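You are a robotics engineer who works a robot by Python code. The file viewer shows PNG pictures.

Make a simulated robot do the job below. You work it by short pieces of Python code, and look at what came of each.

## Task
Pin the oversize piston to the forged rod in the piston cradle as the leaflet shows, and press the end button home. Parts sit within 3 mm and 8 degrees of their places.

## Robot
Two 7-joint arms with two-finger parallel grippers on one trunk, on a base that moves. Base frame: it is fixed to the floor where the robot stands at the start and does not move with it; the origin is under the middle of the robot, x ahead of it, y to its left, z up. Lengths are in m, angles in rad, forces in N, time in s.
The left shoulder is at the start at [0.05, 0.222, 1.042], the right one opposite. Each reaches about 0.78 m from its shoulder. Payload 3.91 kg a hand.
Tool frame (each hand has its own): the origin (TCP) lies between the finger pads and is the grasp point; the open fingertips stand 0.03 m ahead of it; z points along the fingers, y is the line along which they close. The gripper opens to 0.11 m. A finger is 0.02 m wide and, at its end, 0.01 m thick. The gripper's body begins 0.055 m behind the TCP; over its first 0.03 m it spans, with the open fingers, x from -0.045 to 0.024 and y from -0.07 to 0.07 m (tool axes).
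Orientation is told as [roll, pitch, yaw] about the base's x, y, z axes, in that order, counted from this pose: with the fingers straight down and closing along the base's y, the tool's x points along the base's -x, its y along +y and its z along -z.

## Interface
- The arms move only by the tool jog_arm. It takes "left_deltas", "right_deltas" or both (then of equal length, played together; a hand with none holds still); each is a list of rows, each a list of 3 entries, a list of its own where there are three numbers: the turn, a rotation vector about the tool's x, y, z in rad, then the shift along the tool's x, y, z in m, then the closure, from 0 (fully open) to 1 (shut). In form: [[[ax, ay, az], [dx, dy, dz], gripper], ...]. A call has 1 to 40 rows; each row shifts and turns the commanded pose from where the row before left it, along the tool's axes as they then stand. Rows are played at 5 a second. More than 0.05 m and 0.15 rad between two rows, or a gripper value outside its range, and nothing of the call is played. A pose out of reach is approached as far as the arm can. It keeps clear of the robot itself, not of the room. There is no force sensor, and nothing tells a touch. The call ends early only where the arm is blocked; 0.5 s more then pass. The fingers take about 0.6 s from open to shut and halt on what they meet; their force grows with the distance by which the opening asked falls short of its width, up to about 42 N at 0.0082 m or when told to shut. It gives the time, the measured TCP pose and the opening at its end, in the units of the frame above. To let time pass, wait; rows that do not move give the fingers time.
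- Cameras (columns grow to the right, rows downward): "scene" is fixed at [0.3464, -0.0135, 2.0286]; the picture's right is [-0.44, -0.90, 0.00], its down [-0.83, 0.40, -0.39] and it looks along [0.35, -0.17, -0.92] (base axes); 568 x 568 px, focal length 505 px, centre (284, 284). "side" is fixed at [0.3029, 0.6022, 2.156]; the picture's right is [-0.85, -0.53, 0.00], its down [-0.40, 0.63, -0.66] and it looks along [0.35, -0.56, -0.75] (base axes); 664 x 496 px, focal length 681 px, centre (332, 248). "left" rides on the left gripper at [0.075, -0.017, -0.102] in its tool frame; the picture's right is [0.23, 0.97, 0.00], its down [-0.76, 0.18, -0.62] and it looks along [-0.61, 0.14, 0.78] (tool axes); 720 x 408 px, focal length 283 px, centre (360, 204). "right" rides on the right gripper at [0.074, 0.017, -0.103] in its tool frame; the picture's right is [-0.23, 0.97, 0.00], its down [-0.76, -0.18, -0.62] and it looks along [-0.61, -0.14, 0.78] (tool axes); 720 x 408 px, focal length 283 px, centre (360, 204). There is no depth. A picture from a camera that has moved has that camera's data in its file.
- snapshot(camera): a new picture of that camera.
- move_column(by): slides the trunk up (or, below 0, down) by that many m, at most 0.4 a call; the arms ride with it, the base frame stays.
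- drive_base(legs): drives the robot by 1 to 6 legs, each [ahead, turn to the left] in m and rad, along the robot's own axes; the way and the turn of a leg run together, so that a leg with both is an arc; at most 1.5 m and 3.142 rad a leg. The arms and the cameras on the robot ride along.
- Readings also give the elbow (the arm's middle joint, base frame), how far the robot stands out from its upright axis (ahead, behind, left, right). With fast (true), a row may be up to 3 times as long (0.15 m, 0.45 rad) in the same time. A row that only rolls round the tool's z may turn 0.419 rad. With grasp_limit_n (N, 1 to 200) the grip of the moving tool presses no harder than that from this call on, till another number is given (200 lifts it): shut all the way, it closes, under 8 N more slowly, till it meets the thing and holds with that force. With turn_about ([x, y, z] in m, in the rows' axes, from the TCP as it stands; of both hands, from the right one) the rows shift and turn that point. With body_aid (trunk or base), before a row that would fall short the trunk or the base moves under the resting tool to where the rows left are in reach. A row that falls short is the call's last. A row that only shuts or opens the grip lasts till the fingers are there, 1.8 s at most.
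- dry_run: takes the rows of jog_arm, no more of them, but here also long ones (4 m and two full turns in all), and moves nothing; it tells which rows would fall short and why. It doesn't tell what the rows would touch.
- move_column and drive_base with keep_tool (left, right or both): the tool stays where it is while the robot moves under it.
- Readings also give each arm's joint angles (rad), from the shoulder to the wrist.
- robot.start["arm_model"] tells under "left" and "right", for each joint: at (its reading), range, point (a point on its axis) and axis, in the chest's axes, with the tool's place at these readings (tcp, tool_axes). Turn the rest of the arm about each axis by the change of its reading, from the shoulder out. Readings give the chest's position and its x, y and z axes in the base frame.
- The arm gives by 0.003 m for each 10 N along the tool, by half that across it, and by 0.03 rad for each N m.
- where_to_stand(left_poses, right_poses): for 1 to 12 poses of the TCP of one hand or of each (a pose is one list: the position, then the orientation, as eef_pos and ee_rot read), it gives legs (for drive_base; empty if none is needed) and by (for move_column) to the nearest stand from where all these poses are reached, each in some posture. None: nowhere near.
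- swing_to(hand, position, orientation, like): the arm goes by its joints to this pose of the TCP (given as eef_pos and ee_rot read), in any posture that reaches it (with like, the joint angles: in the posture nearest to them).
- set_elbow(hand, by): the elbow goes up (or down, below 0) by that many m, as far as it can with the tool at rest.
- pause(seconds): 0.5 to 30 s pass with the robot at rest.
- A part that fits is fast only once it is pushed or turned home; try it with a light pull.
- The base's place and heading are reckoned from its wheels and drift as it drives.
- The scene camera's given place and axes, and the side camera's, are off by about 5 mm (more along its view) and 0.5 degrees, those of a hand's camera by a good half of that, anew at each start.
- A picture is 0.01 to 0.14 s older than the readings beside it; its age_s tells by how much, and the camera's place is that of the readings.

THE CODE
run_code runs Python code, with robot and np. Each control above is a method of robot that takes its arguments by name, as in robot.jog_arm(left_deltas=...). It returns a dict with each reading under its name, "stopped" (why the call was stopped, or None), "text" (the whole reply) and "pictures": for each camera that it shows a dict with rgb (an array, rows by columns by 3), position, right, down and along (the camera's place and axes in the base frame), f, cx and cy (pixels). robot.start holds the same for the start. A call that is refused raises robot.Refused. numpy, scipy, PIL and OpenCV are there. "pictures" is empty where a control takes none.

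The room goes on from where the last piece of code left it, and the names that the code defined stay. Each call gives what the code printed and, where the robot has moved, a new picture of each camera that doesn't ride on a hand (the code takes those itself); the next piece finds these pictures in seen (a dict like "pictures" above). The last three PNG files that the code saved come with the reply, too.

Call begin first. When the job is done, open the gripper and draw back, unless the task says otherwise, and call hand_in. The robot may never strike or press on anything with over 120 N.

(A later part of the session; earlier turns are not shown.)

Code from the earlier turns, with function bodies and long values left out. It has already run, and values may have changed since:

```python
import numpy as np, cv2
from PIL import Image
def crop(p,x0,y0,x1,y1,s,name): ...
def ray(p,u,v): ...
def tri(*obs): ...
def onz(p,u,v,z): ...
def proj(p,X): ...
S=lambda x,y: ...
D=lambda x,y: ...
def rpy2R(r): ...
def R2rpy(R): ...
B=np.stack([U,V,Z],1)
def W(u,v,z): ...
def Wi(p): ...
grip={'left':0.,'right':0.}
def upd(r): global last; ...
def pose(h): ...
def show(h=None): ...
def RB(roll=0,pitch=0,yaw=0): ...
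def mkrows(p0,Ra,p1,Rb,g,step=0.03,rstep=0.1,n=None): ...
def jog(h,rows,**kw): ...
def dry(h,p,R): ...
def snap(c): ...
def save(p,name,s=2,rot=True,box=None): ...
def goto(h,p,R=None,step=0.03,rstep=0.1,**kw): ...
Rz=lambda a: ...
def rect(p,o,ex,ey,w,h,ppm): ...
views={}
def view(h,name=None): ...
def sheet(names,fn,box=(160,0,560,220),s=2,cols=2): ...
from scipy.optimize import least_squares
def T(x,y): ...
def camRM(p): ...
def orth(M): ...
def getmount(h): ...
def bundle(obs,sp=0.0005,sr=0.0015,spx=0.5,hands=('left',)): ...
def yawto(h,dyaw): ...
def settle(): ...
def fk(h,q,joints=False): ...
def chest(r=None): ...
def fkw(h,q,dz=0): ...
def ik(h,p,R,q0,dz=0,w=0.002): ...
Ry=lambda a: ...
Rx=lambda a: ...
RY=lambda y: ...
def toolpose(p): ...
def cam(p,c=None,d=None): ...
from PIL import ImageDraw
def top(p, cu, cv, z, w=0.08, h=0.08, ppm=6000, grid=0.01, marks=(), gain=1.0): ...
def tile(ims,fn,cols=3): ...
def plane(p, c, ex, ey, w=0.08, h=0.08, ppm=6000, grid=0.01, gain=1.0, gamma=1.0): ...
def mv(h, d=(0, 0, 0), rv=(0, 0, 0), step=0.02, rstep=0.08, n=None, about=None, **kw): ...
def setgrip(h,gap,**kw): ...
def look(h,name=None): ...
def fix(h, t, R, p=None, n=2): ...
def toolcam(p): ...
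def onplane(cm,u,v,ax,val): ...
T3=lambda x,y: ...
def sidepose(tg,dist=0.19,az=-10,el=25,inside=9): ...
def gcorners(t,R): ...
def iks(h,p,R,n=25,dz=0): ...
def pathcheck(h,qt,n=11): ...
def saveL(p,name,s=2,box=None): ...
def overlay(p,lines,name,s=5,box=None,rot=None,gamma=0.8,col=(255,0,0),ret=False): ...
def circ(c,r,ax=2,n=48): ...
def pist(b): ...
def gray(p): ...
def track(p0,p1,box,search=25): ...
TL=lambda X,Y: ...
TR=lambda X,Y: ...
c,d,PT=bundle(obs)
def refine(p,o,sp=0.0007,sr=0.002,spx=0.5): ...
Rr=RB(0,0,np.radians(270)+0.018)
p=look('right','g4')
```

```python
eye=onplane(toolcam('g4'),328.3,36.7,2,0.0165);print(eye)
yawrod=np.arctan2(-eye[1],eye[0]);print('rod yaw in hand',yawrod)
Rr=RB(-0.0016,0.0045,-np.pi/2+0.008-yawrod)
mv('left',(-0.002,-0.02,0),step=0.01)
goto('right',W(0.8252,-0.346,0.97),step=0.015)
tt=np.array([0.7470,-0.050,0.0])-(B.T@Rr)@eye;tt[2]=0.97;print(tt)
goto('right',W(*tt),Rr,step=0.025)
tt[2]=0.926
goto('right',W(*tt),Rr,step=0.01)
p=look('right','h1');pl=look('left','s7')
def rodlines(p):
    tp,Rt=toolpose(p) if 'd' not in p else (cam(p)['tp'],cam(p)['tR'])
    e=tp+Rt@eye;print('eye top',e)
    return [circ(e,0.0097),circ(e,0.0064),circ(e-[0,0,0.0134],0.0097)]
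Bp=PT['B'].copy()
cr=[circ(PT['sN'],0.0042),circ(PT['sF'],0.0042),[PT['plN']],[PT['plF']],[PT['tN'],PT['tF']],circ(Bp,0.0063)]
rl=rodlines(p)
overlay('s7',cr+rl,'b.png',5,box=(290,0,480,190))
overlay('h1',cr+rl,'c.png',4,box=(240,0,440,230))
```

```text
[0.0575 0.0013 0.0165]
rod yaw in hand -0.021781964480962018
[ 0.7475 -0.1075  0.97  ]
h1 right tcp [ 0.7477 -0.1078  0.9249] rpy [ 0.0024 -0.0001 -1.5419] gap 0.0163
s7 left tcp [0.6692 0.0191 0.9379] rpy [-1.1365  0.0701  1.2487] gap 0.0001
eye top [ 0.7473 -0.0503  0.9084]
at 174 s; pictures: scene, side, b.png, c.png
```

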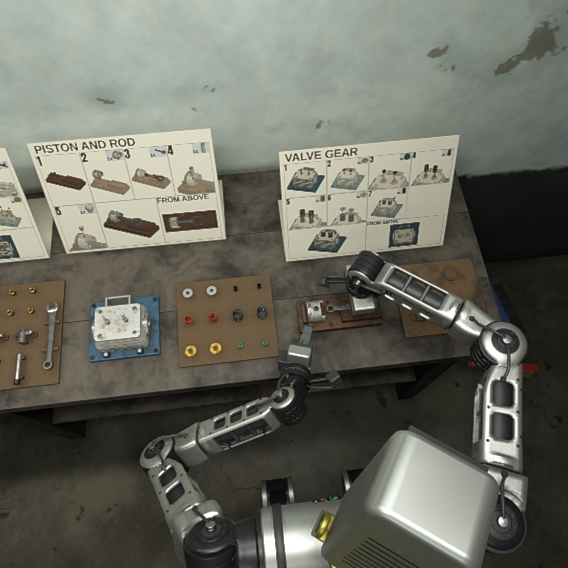

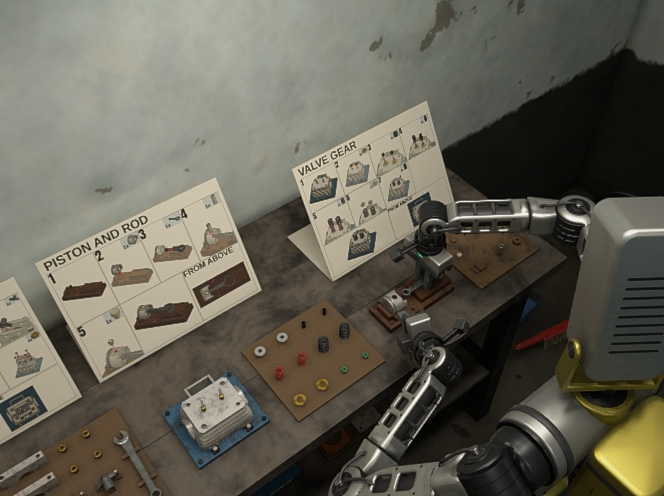

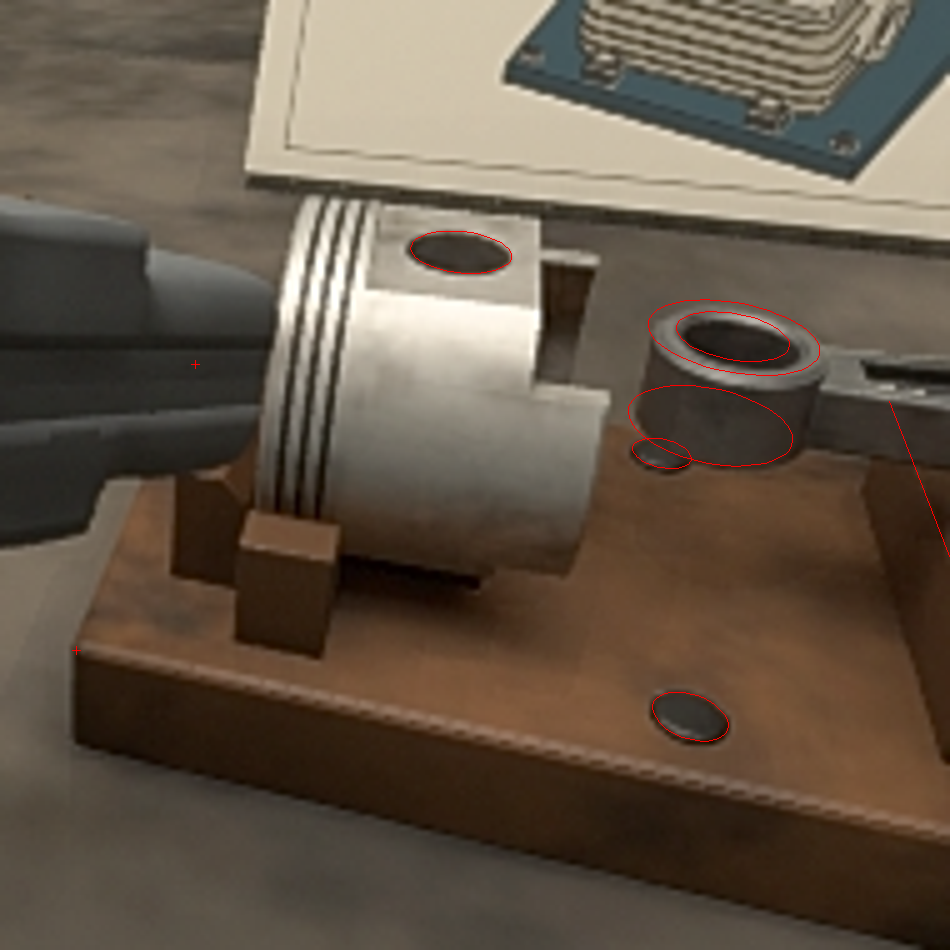

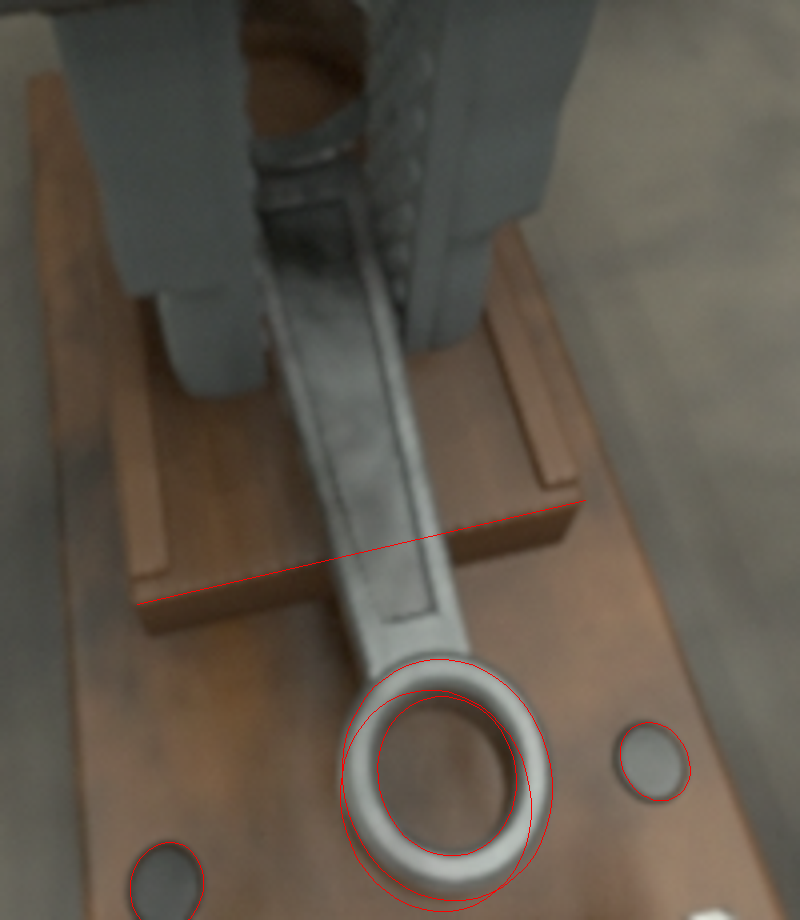

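```python
mv('right',(-0.0003,0.005,-0.0055),step=0.002)
p=look('right','h2');pl=view('left','s8')
TL=lambda X,Y:(290+Y/5,190-X/5)
refine('s8',{'B':TL(460,252),'sN':TL(690,716),'sF':TL(661,455),'plN':TL(77,647)})
def keepd(p,ref):
    # camera has not moved: reuse the reference's refined pose
    p['fused']=toolpose(views[ref]);p['d']=views[ref]['d'];return p
rl=rodlines(p)
overlay('s8',cr+rl,'b.png',5,box=(290,0,480,190))
plane('s8',(0.7470,-0.04,0.895),(0,-1,0),(0,0,-1),w=0.08,h=0.05,ppm=14000,grid=0.005,gamma=0.7).save('a.png')
overlay('h2',cr+rl,'c.png',4,box=(240,0,440,230))
```

```text
h2 right tcp [ 0.7473 -0.102   0.9212] rpy [ 0.002  -0.0003 -1.542 ] gap 0.0163
d [-0.21 -0.05  0.02 -0.55 -0.38  0.41] res [-0.1 -0.1 -0.1  0.1 -0.4 -0.1  0.6  0. ]
eye top [ 0.7469 -0.0446  0.9046]
at 176 s; pictures: scene, side, b.png, a.png, c.png
```

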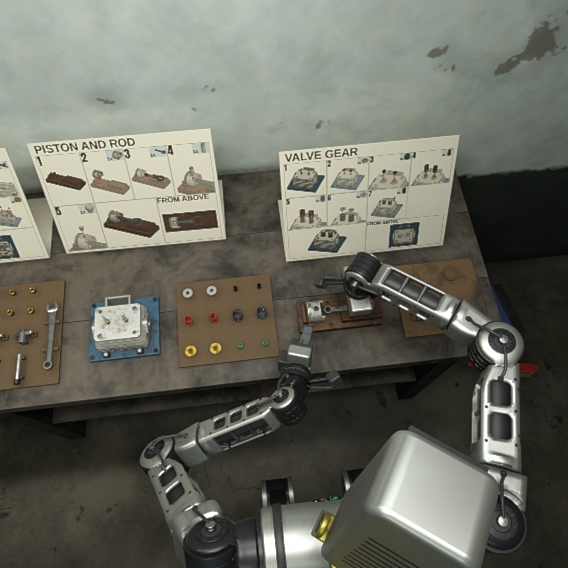

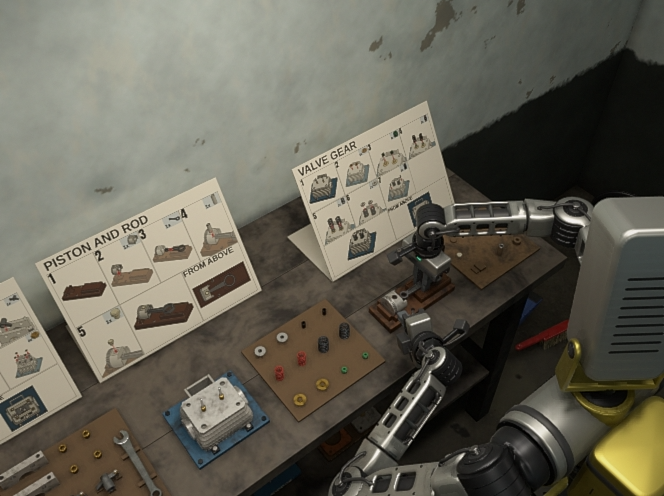

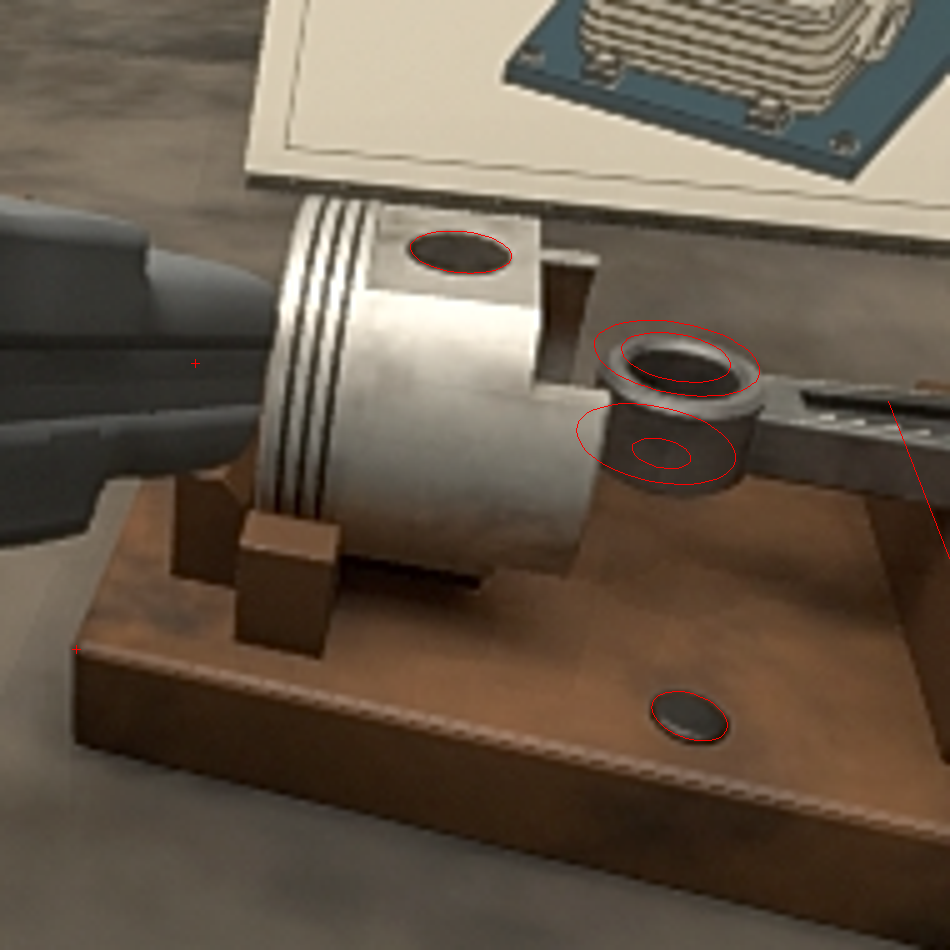

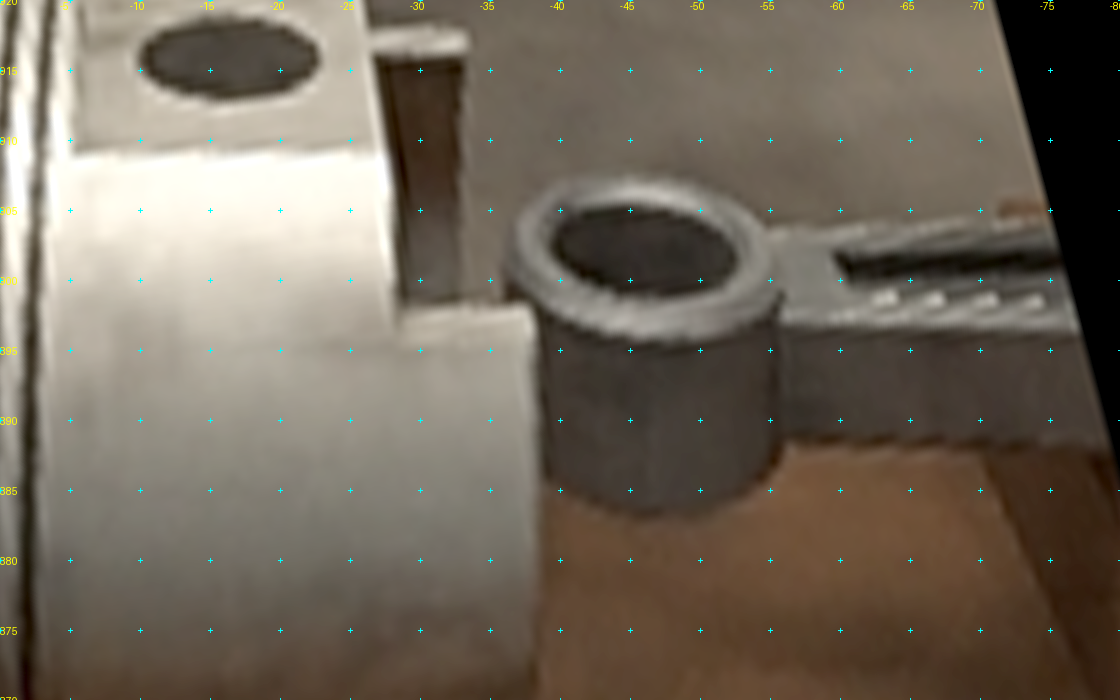

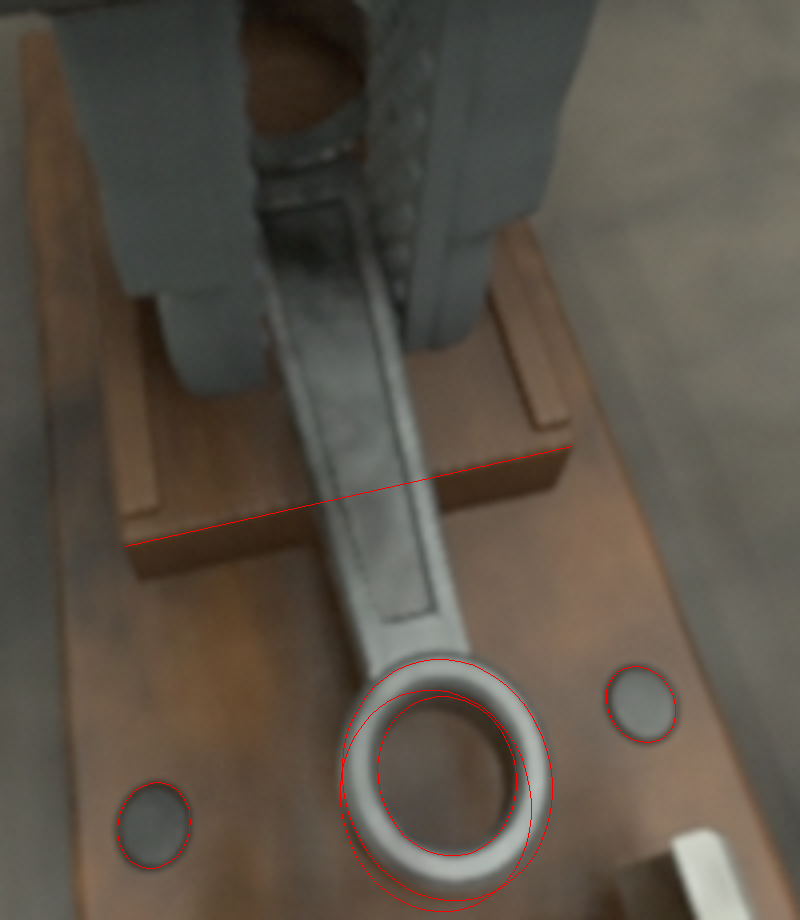

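```python
def lview(name=None,ref='s8'):
    p=view('left',name);p['fused']=toolpose(views[ref]);p['d']=views[ref]['d'];return p
mv('right',(0,0.006,-0.0008),step=0.002)
p=look('right','h3');pl=lview('s9')
plane('s9',(0.7470,-0.04,0.895),(0,-1,0),(0,0,-1),w=0.08,h=0.05,ppm=14000,grid=0.005,gamma=0.7).save('a.png')
rl=rodlines(p);overlay('h3',cr+rl,'c.png',4,box=(240,0,440,230))
print('inhand',track(views['g4'],p,(300,12,355,65),8))
```

```text
h3 right tcp [ 0.7462 -0.0972  0.9189] rpy [ 0.0023  0.0002 -1.542 ] gap 0.0163
eye top [ 0.7458 -0.0398  0.9024]
inhand [0.11 0.12 0.95]
at 177 s; pictures: scene, side, a.png, c.png
```

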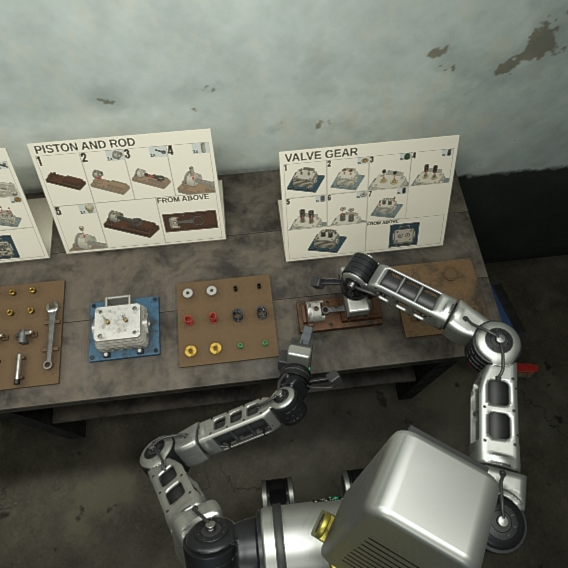

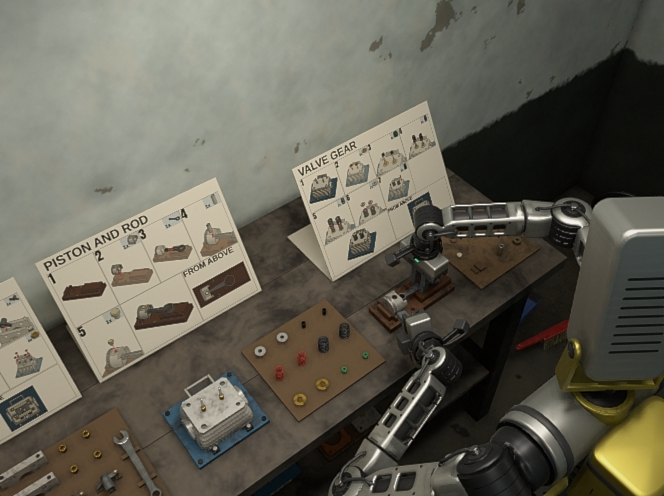

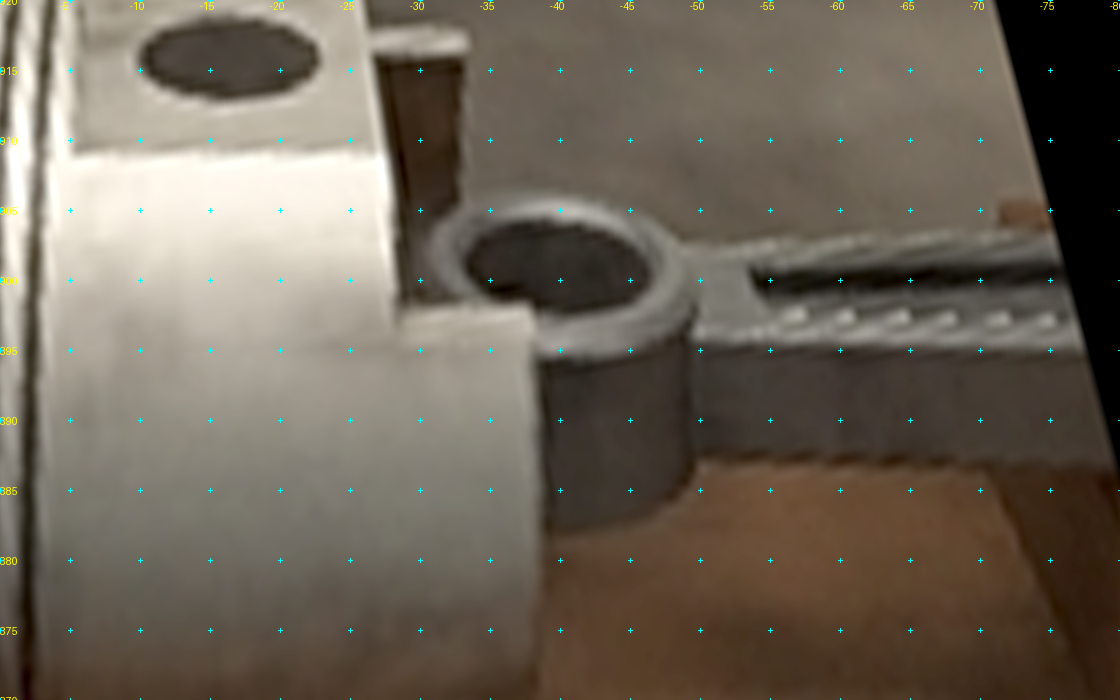

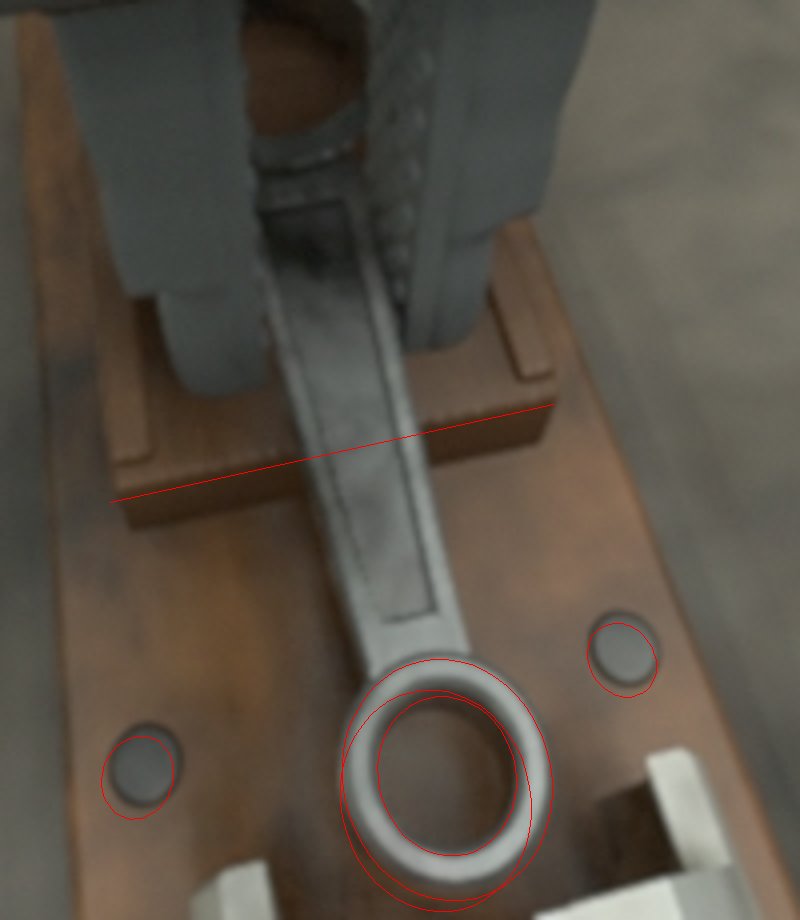

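```python
ref=views['s9']
pb=(325,82,400,135)
print(proj(cam(ref),[Bp,[0.747,-0.06,0.9]]))
rb=(360,2,384,36)
for i in range(5):
    mv('right',(0,0.002,0.0004 if i==0 else 0),n=2);settle();pl=lview();pr=view('right')
    a=track(ref,pl,pb,6)
    print(i,toolpose(pr)[0],'piston',a,'rod',track(ref,pl,rb,28),'inhand',track(views['h3'],pr,(325,70,375,180),8))
    if np.abs(a[:2]).max()>0.7: break
plane(pl,(0.7470,-0.04,0.895),(0,-1,0),(0,0,-1),w=0.08,h=0.05,ppm=14000,grid=0.005,gamma=0.7).save('a.png')
rl=rodlines(pr);overlay(pr,cr+rl,'c.png',4,box=(240,0,440,230))
```

```text
[[340.2969  97.8746]
 [370.9416  29.7322]]
0 [ 0.747  -0.0936  0.9193] piston [-0.    0.03  1.  ] rod [-0.97  6.06  0.97] inhand [0.02 0.26 0.99]
1 [ 0.746  -0.0924  0.9194] piston [-0.    0.05  1.  ] rod [-1.02  3.96  0.98] inhand [0.02 0.22 0.98]
2 [ 0.7463 -0.091   0.9197] piston [0.02 0.02 1.  ] rod [-1.02  7.93  0.98] inhand [0.03 0.18 0.97]
3 [ 0.7467 -0.0894  0.9191] piston [0.02 0.02 1.  ] rod [-1.99 13.98  0.97] inhand [ 0.02 -0.08  0.96]
4 [ 0.7465 -0.0872  0.9198] piston [-0.19  0.32  0.97] rod [-3.   13.98  0.97] inhand [ 0.02 -0.15  0.96]
eye top [ 0.7461 -0.0298  0.9033]
at 183 s; pictures: scene, side, a.png, c.png
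```

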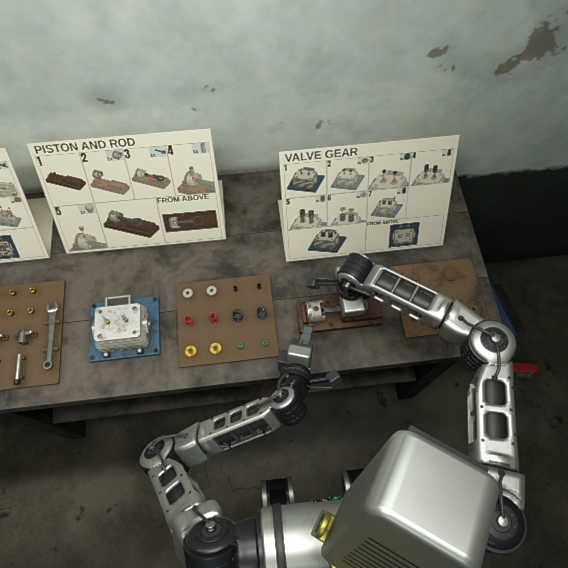

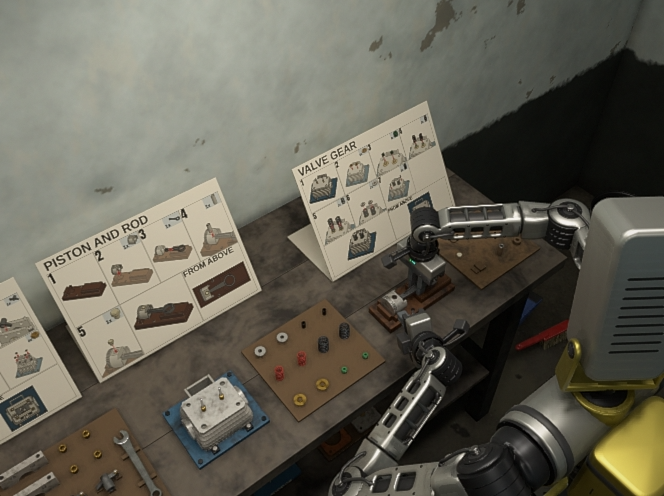

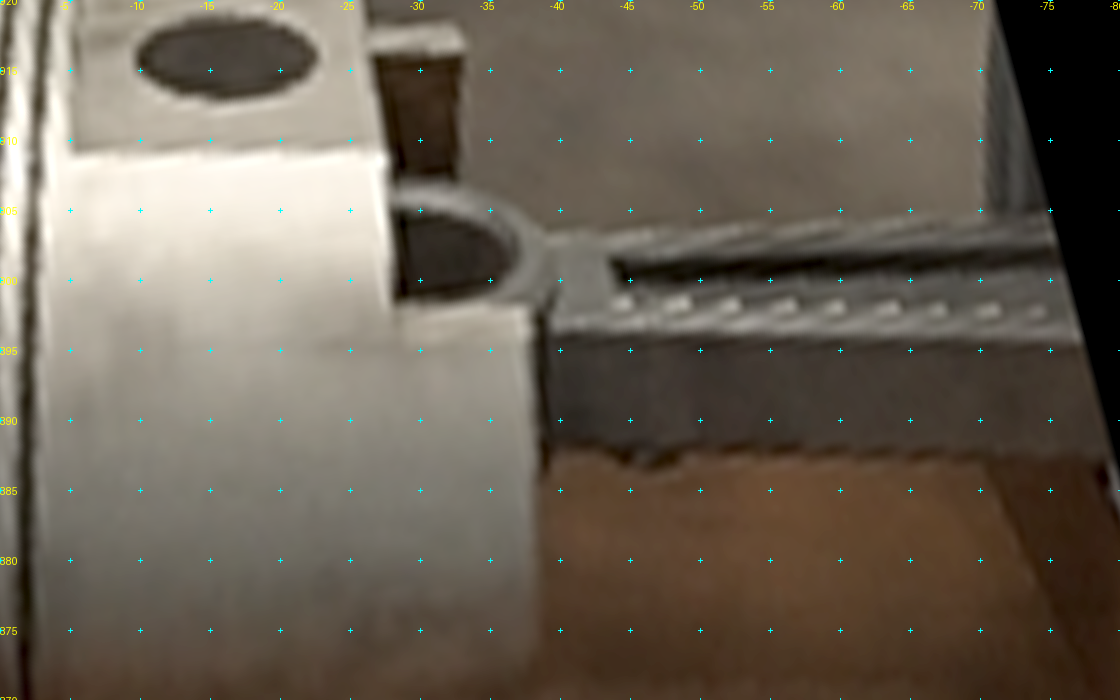

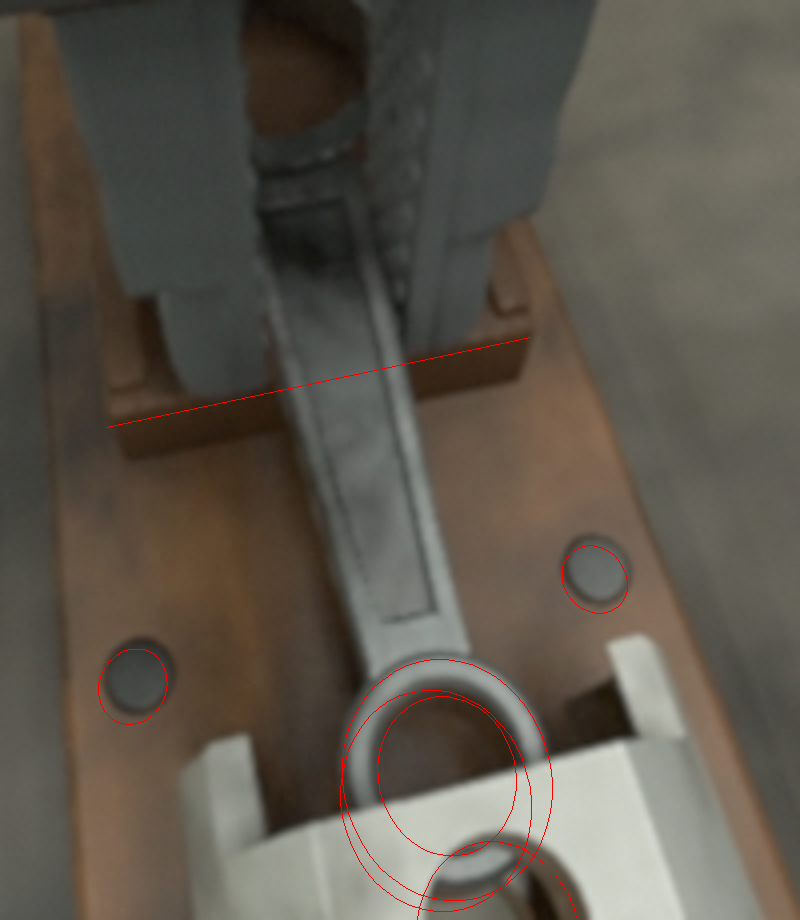

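```python
for i in range(4):
    mv('right',(0,0.00275,-0.0004 if i==0 else 0),n=2);settle();pl=lview();pr=view('right')
    a=track(ref,pl,pb,6)
    print(i,toolpose(pr)[0],'piston',a,'inhand',track(views['h3'],pr,(335,80,370,170),8))
    if np.abs(a[:2]).max()>1.2: break
views['h4']=pr;views['s10']=pl
plane(pl,(0.7470,-0.04,0.895),(0,-1,0),(0,0,-1),w=0.08,h=0.05,ppm=14000,grid=0.005,gamma=0.7).save('a.png')
rl=rodlines(pr);overlay(pr,rl[1:2],'c.png',8,box=(270,0,400,110))
```

```text
0 [ 0.7465 -0.0848  0.9187] piston [0.02 0.02 1.  ] inhand [ 0.04 -0.15  0.99]
1 [ 0.7463 -0.0806  0.92  ] piston [0.01 0.03 1.  ] inhand [ 0.02 -0.17  0.99]
2 [ 0.7454 -0.0787  0.9198] piston [-0.18  0.31  0.97] inhand [ 0.02 -0.14  0.99]
3 [ 0.746  -0.0751  0.9185] piston [0.02 0.02 1.  ] inhand [ 0.01 -0.12  0.99]
eye top [ 0.7456 -0.0176  0.902 ]
at 188 s; pictures: scene, side, a.png, c.png
```

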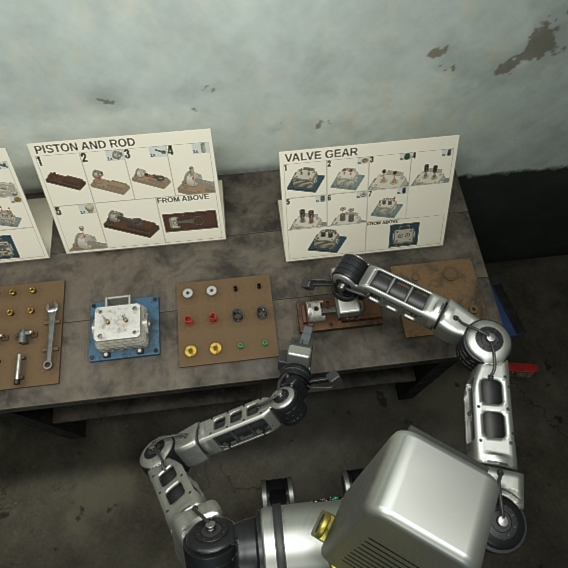

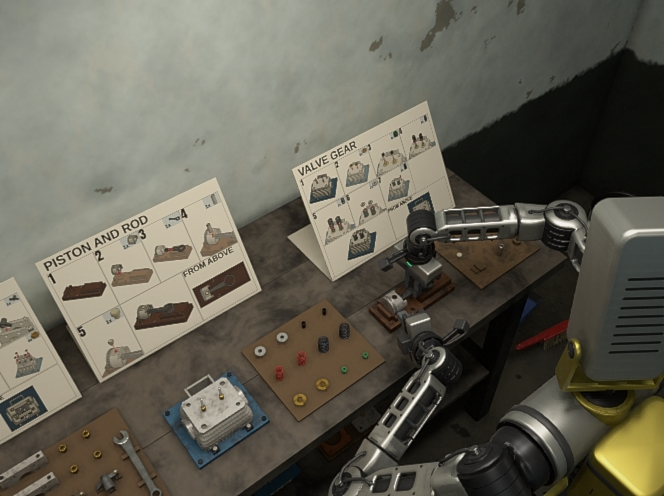

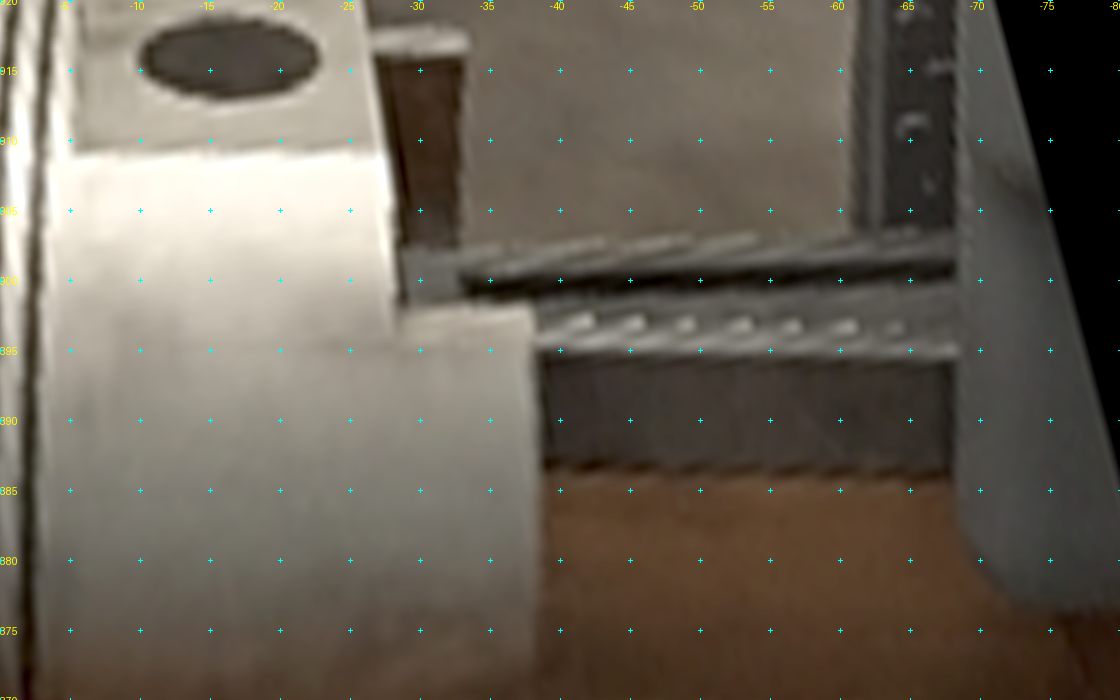

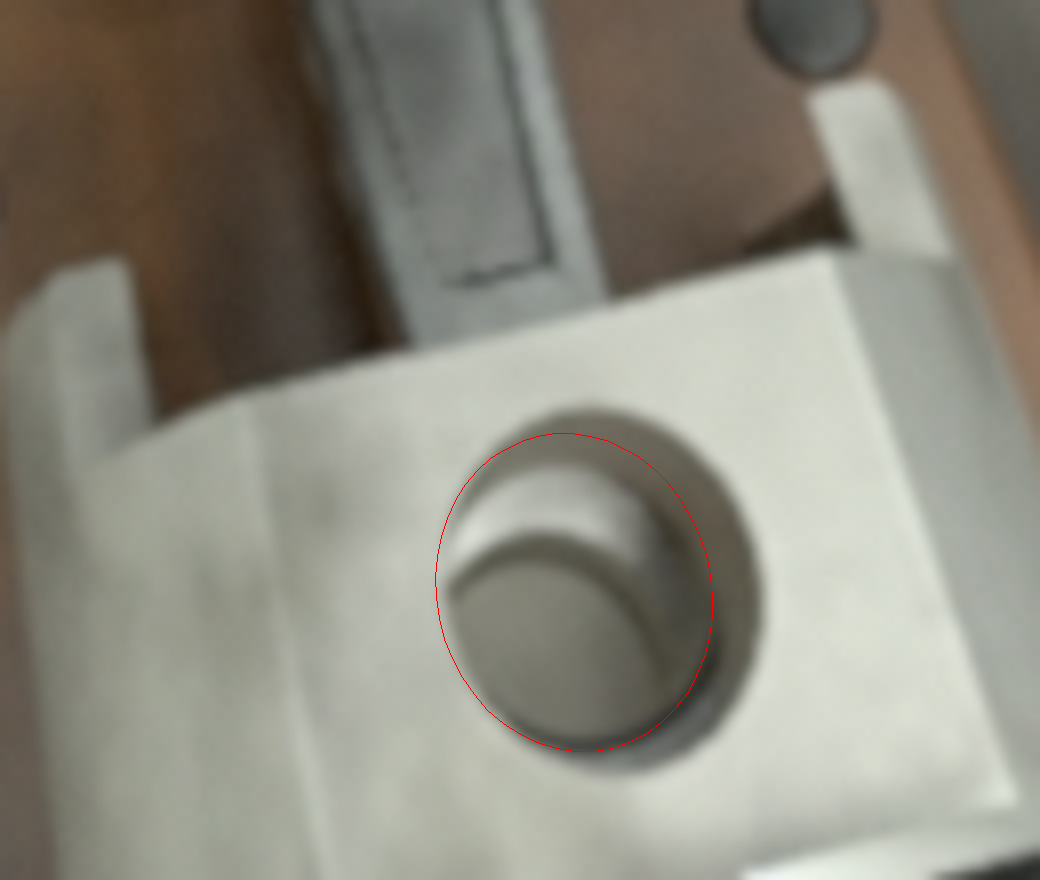

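```python
from scipy.ndimage import map_coordinates
def fitcircle(cm,c,r,span=0.0012,sign=1,ang=(0,360),fixr=False,it=3,img=None,n=72):
    # circle in a plane z=const of cm's frame; sign=+1: brighter outside
    g=gray(cm) if img is None else img;c=np.array(c,float);th=np.radians(np.linspace(ang[0],ang[1],n,endpoint=False))
    for k in range(it):
        rs=r+np.linspace(-span,span,49);dirs=np.stack([np.cos(th),np.sin(th),0*th],1)
        X=c+dirs[:,None,:]*rs[None,:,None];uv=proj(cm,X)-0.5
        I=map_coordinates(g,[uv[...,1],uv[...,0]],order=3,mode='nearest');G=sign*np.gradient(I,axis=1)
        G=np.clip(G-0.5*G.max(1,keepdims=True),0,None);w=G.sum(1);re=(G*rs).sum(1)/np.maximum(w,1e-9)
        ok=w>0.15*np.median(w);Pn=(c+dirs*re[:,None])[ok]
        s=least_squares(lambda x:(np.hypot(Pn[:,0]-x[0],Pn[:,1]-x[1])-(r if fixr else x[2]))*1000,[c[0],c[1],r],loss='soft_l1',f_scale=0.1,x_scale=0.001)
        c[:2]=s.x[:2]
        if not fixr: r=s.x[2]
    return c,round(r,5),round(float(np.median(np.abs(s.fun))),3)
for k in ['g4','h1','h2','h3']: print(k,fitcircle(toolcam(k),eye,0.0066))
bc=onplane(toolcam('h4'),324.5,36.1,2,0.0017);print(bc,fitcircle(toolcam('h4'),bc,0.0063))
print(toolpose(views['h4'])[1])
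```

```text
g4 (array([0.0567, 0.0009, 0.0165]), np.float64(0.00729), 0.027)
h1 (array([0.0567, 0.0009, 0.0165]), np.float64(0.00731), 0.026)
h2 (array([0.0567, 0.0009, 0.0165]), np.float64(0.0073), 0.032)
h3 (array([0.0567, 0.0009, 0.0165]), np.float64(0.0073), 0.038)
[0.0597 0.002  0.0017] (array([0.0594, 0.0019, 0.0017]), np.float64(0.00644), 0.025)
[[-0.029   0.9996  0.0038]
 [ 0.9996  0.029   0.0002]
 [ 0.0001  0.0039 -1.    ]]
at 188 s; pictures: none, as the robot has not moved
```

```python
mv('right',(0.0008,0.0024,0),n=2);p=look('right','h5');pl=lview('s11')
bc=fitcircle(toolcam('h5'),[0.057,0.001,0.0017],0.0064,span=0.002);print(bc);bc=fitcircle(toolcam('h5'),bc[0],0.0064);print(bc)
print('piston',track(ref,pl,pb,6),'inhand',track(views['h3'],p,(335,80,370,170),8))
def toolrect(k,c,z,w=0.024,ppm=20000,circles=(),gamma=1.0):
    cm=toolcam(k);o=np.array([c[0]-w/2,c[1]-w/2,z]);a=rect(cm,o,np.array([1.,0,0]),np.array([0,1.,0]),w,w,ppm)
    im=Image.fromarray(((a/255.)**gamma*255).astype(np.uint8));dr=ImageDraw.Draw(im)
    for (x,y,r) in circles:
        X,Y=(x-o[0])*ppm,(y-o[1])*ppm;dr.ellipse([X-r*ppm,Y-r*ppm,X+r*ppm,Y+r*ppm],outline=(255,0,0))
    return im
e0=(0.057,0.0011)
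tile([toolrect('h3',e0,0.0165,circles=[(*e0,0.0065),(*e0,0.0097)]),toolrect('h5',e0,0.0165,circles=[(*e0,0.0065)]),toolrect('h5',e0,0.0017,circles=[(*e0,0.0064)])],'a.png')
plane(pl,(0.7470,-0.04,0.895),(0,-1,0),(0,0,-1),w=0.08,h=0.05,ppm=14000,grid=0.005,gamma=0.7).save('b.png')
```

```text
h5 right tcp [ 0.746  -0.0726  0.9184] rpy [ 0.0023  0.0001 -1.5419] gap 0.0163
(array([0.0572, 0.0016, 0.0017]), np.float64(0.00643), 0.018)
(array([0.0572, 0.0016, 0.0017]), np.float64(0.00644), 0.015)
piston [0.02 0.02 1.  ] inhand [ 0.01 -0.11  0.99]
at 189 s; pictures: scene, side, a.png, b.png
```

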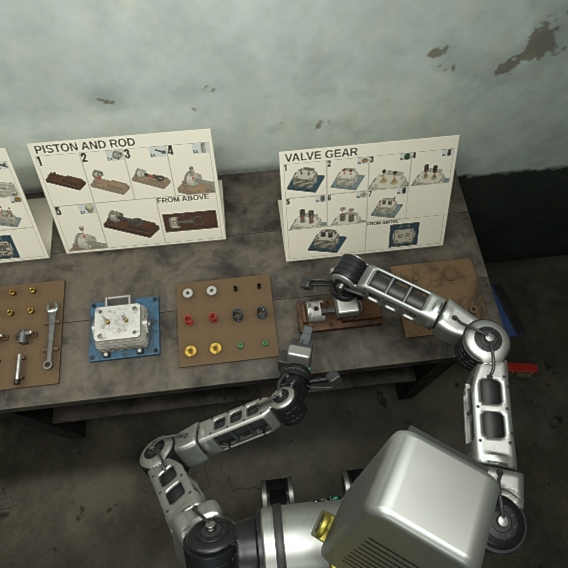

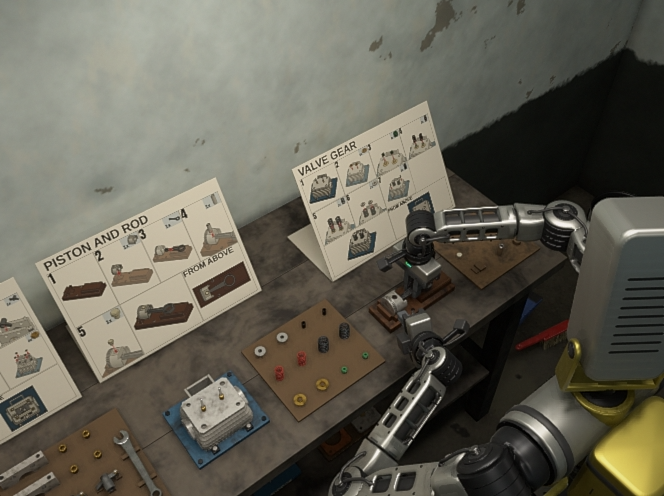

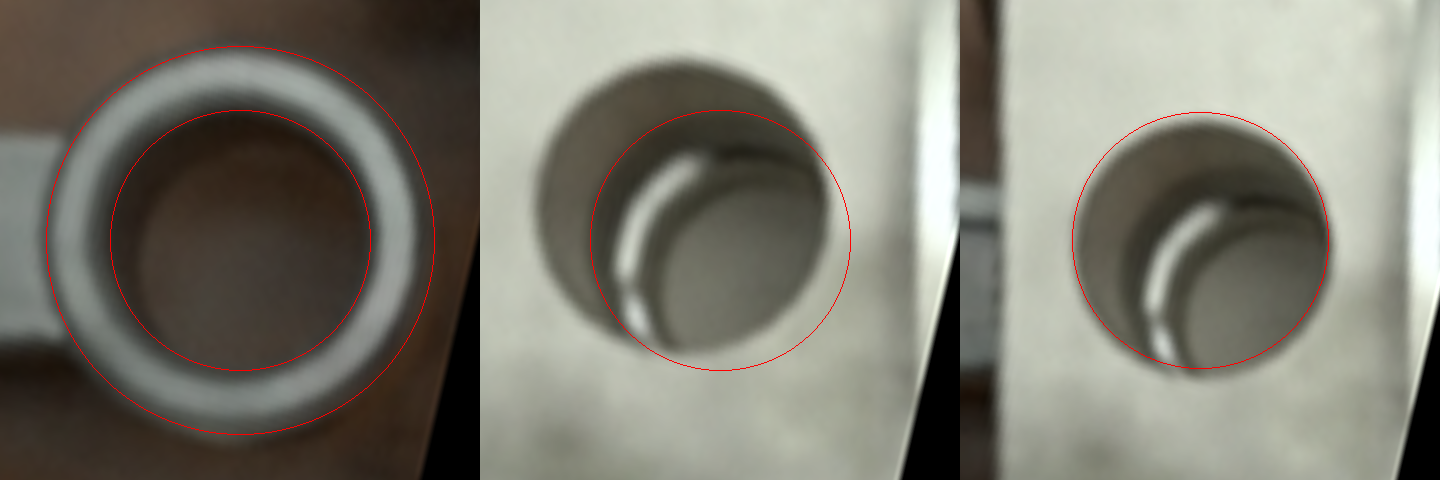

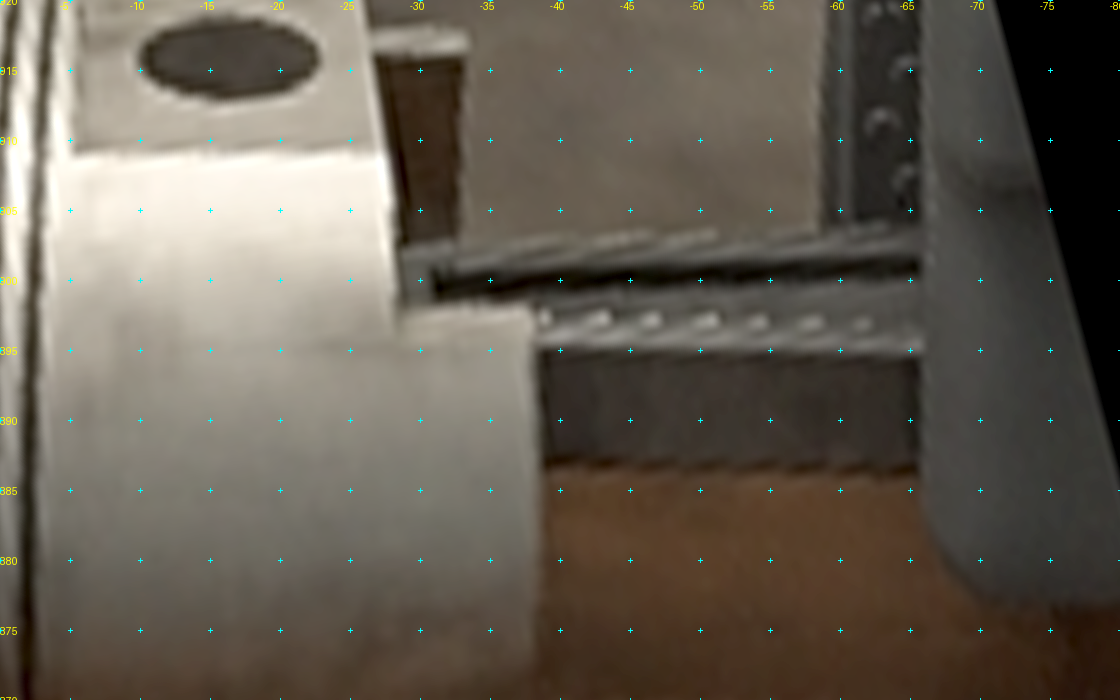

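```python
e0=np.array([0.05678,0.0010])
for i in range(4):
    err=bc[0][:2]-e0;print('err',err*1000)
    if np.abs(err).max()<0.00018: break
    jog('right',[[[0,0,0],[float(err[0])*0.9,float(err[1])*0.9,0],grip['right']]]);settle()
    p=view('right','h6');bc=fitcircle(toolcam('h6'),bc[0],0.0064,span=0.0016)
print(bc,track(views['h3'],p,(335,80,370,170),8))
pl=lview('s12');print('piston',track(ref,pl,pb,6))
tile([toolrect('h3',e0,0.0165,circles=[(*e0,0.0065),(*e0,0.0097)]),toolrect('h6',e0,0.0165,circles=[(*e0,0.0065)]),toolrect('h6',e0,0.0017,circles=[(*e0,0.0064)])],'a.png')
```

```text
err [0.3793 0.5996]
err [-0.505 -0.345]
err [-0.0351 -0.1137]
(array([0.0567, 0.0009, 0.0017]), np.float64(0.00643), 0.017) [ 0.01 -0.12  0.99]
piston [ 0.23 -0.4   0.96]
at 191 s; pictures: scene, side, a.png
```

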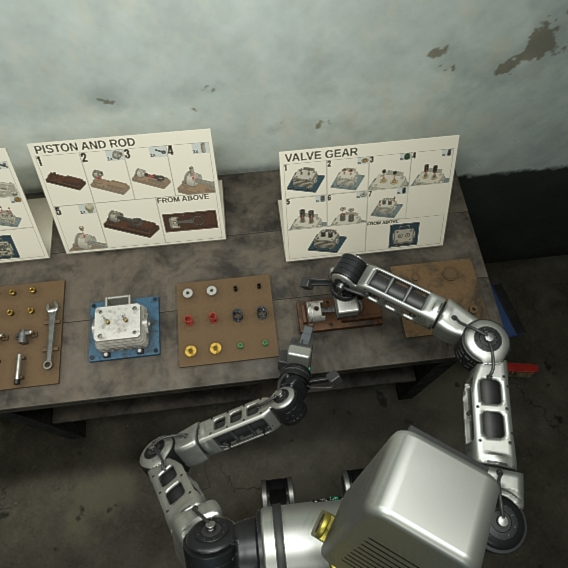

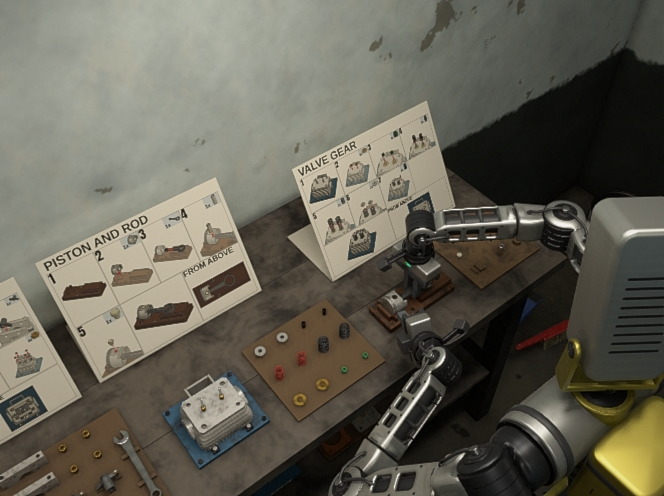

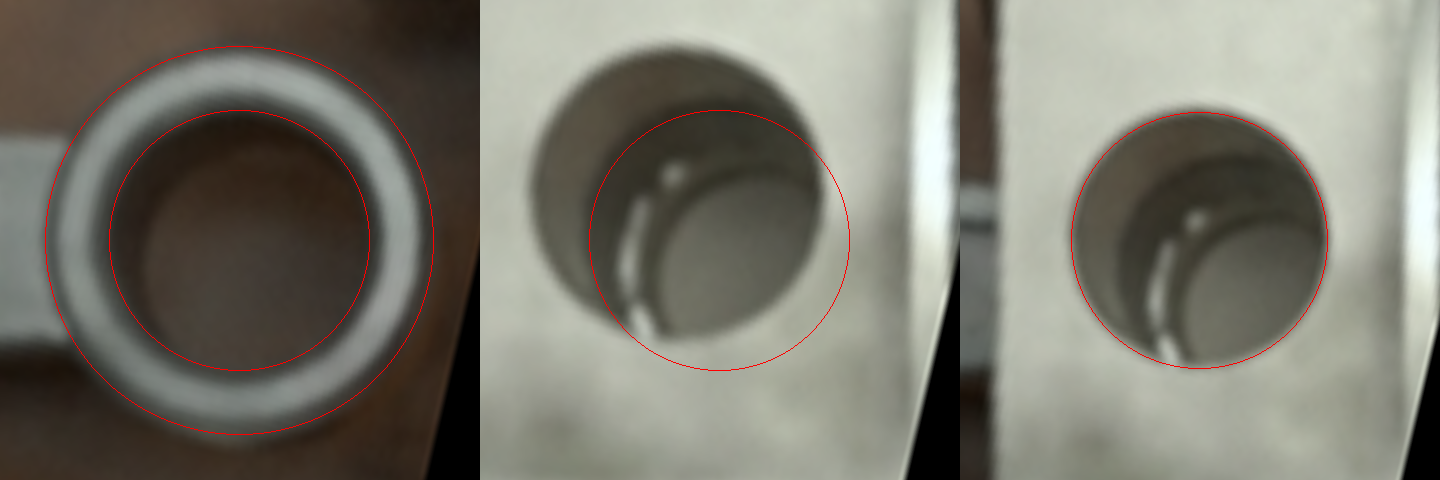

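```python
setgrip('right',0.0135);setgrip('right',0.019);setgrip('right',0.025);settle()
p=view('right','h7');pl=lview('s13')
print('rod in right view',track(views['h6'],p,(328,68,360,110),8),fitcircle(toolcam('h7'),bc[0],0.0064))
print('rod left',track(views['s12'],pl,(358,40,385,78),8),'piston',track(ref,pl,pb,6))
mv('right',(0,0,0.035),step=0.007)
p=look('right','h8');pl=lview('s14')
print('rod left',track(views['s12'],pl,(358,40,385,78),8),'piston',track(ref,pl,pb,6))
tile([toolrect('h6',e0,0.0017,w=0.04,ppm=12000),toolrect('h7',e0,0.0017,w=0.04,ppm=12000)],'a.png',2)
save(p,'b.png',3,box=(200,0,520,230))
```

```text
rod in right view [ 2.68 -0.96  0.99] (array([0.0568, 0.0012, 0.0017]), np.float64(0.00638), 0.015)
rod left [0.3  0.67 0.9 ] piston [ 0.29 -0.47  0.95]
h8 right tcp [ 0.7466 -0.0733  0.9548] rpy [ 0.0007 -0.0002 -1.5413] gap 0.025
rod left [0.3  0.62 0.89] piston [-0.08 -0.5   0.95]
at 195 s; pictures: scene, side, a.png, b.png
```

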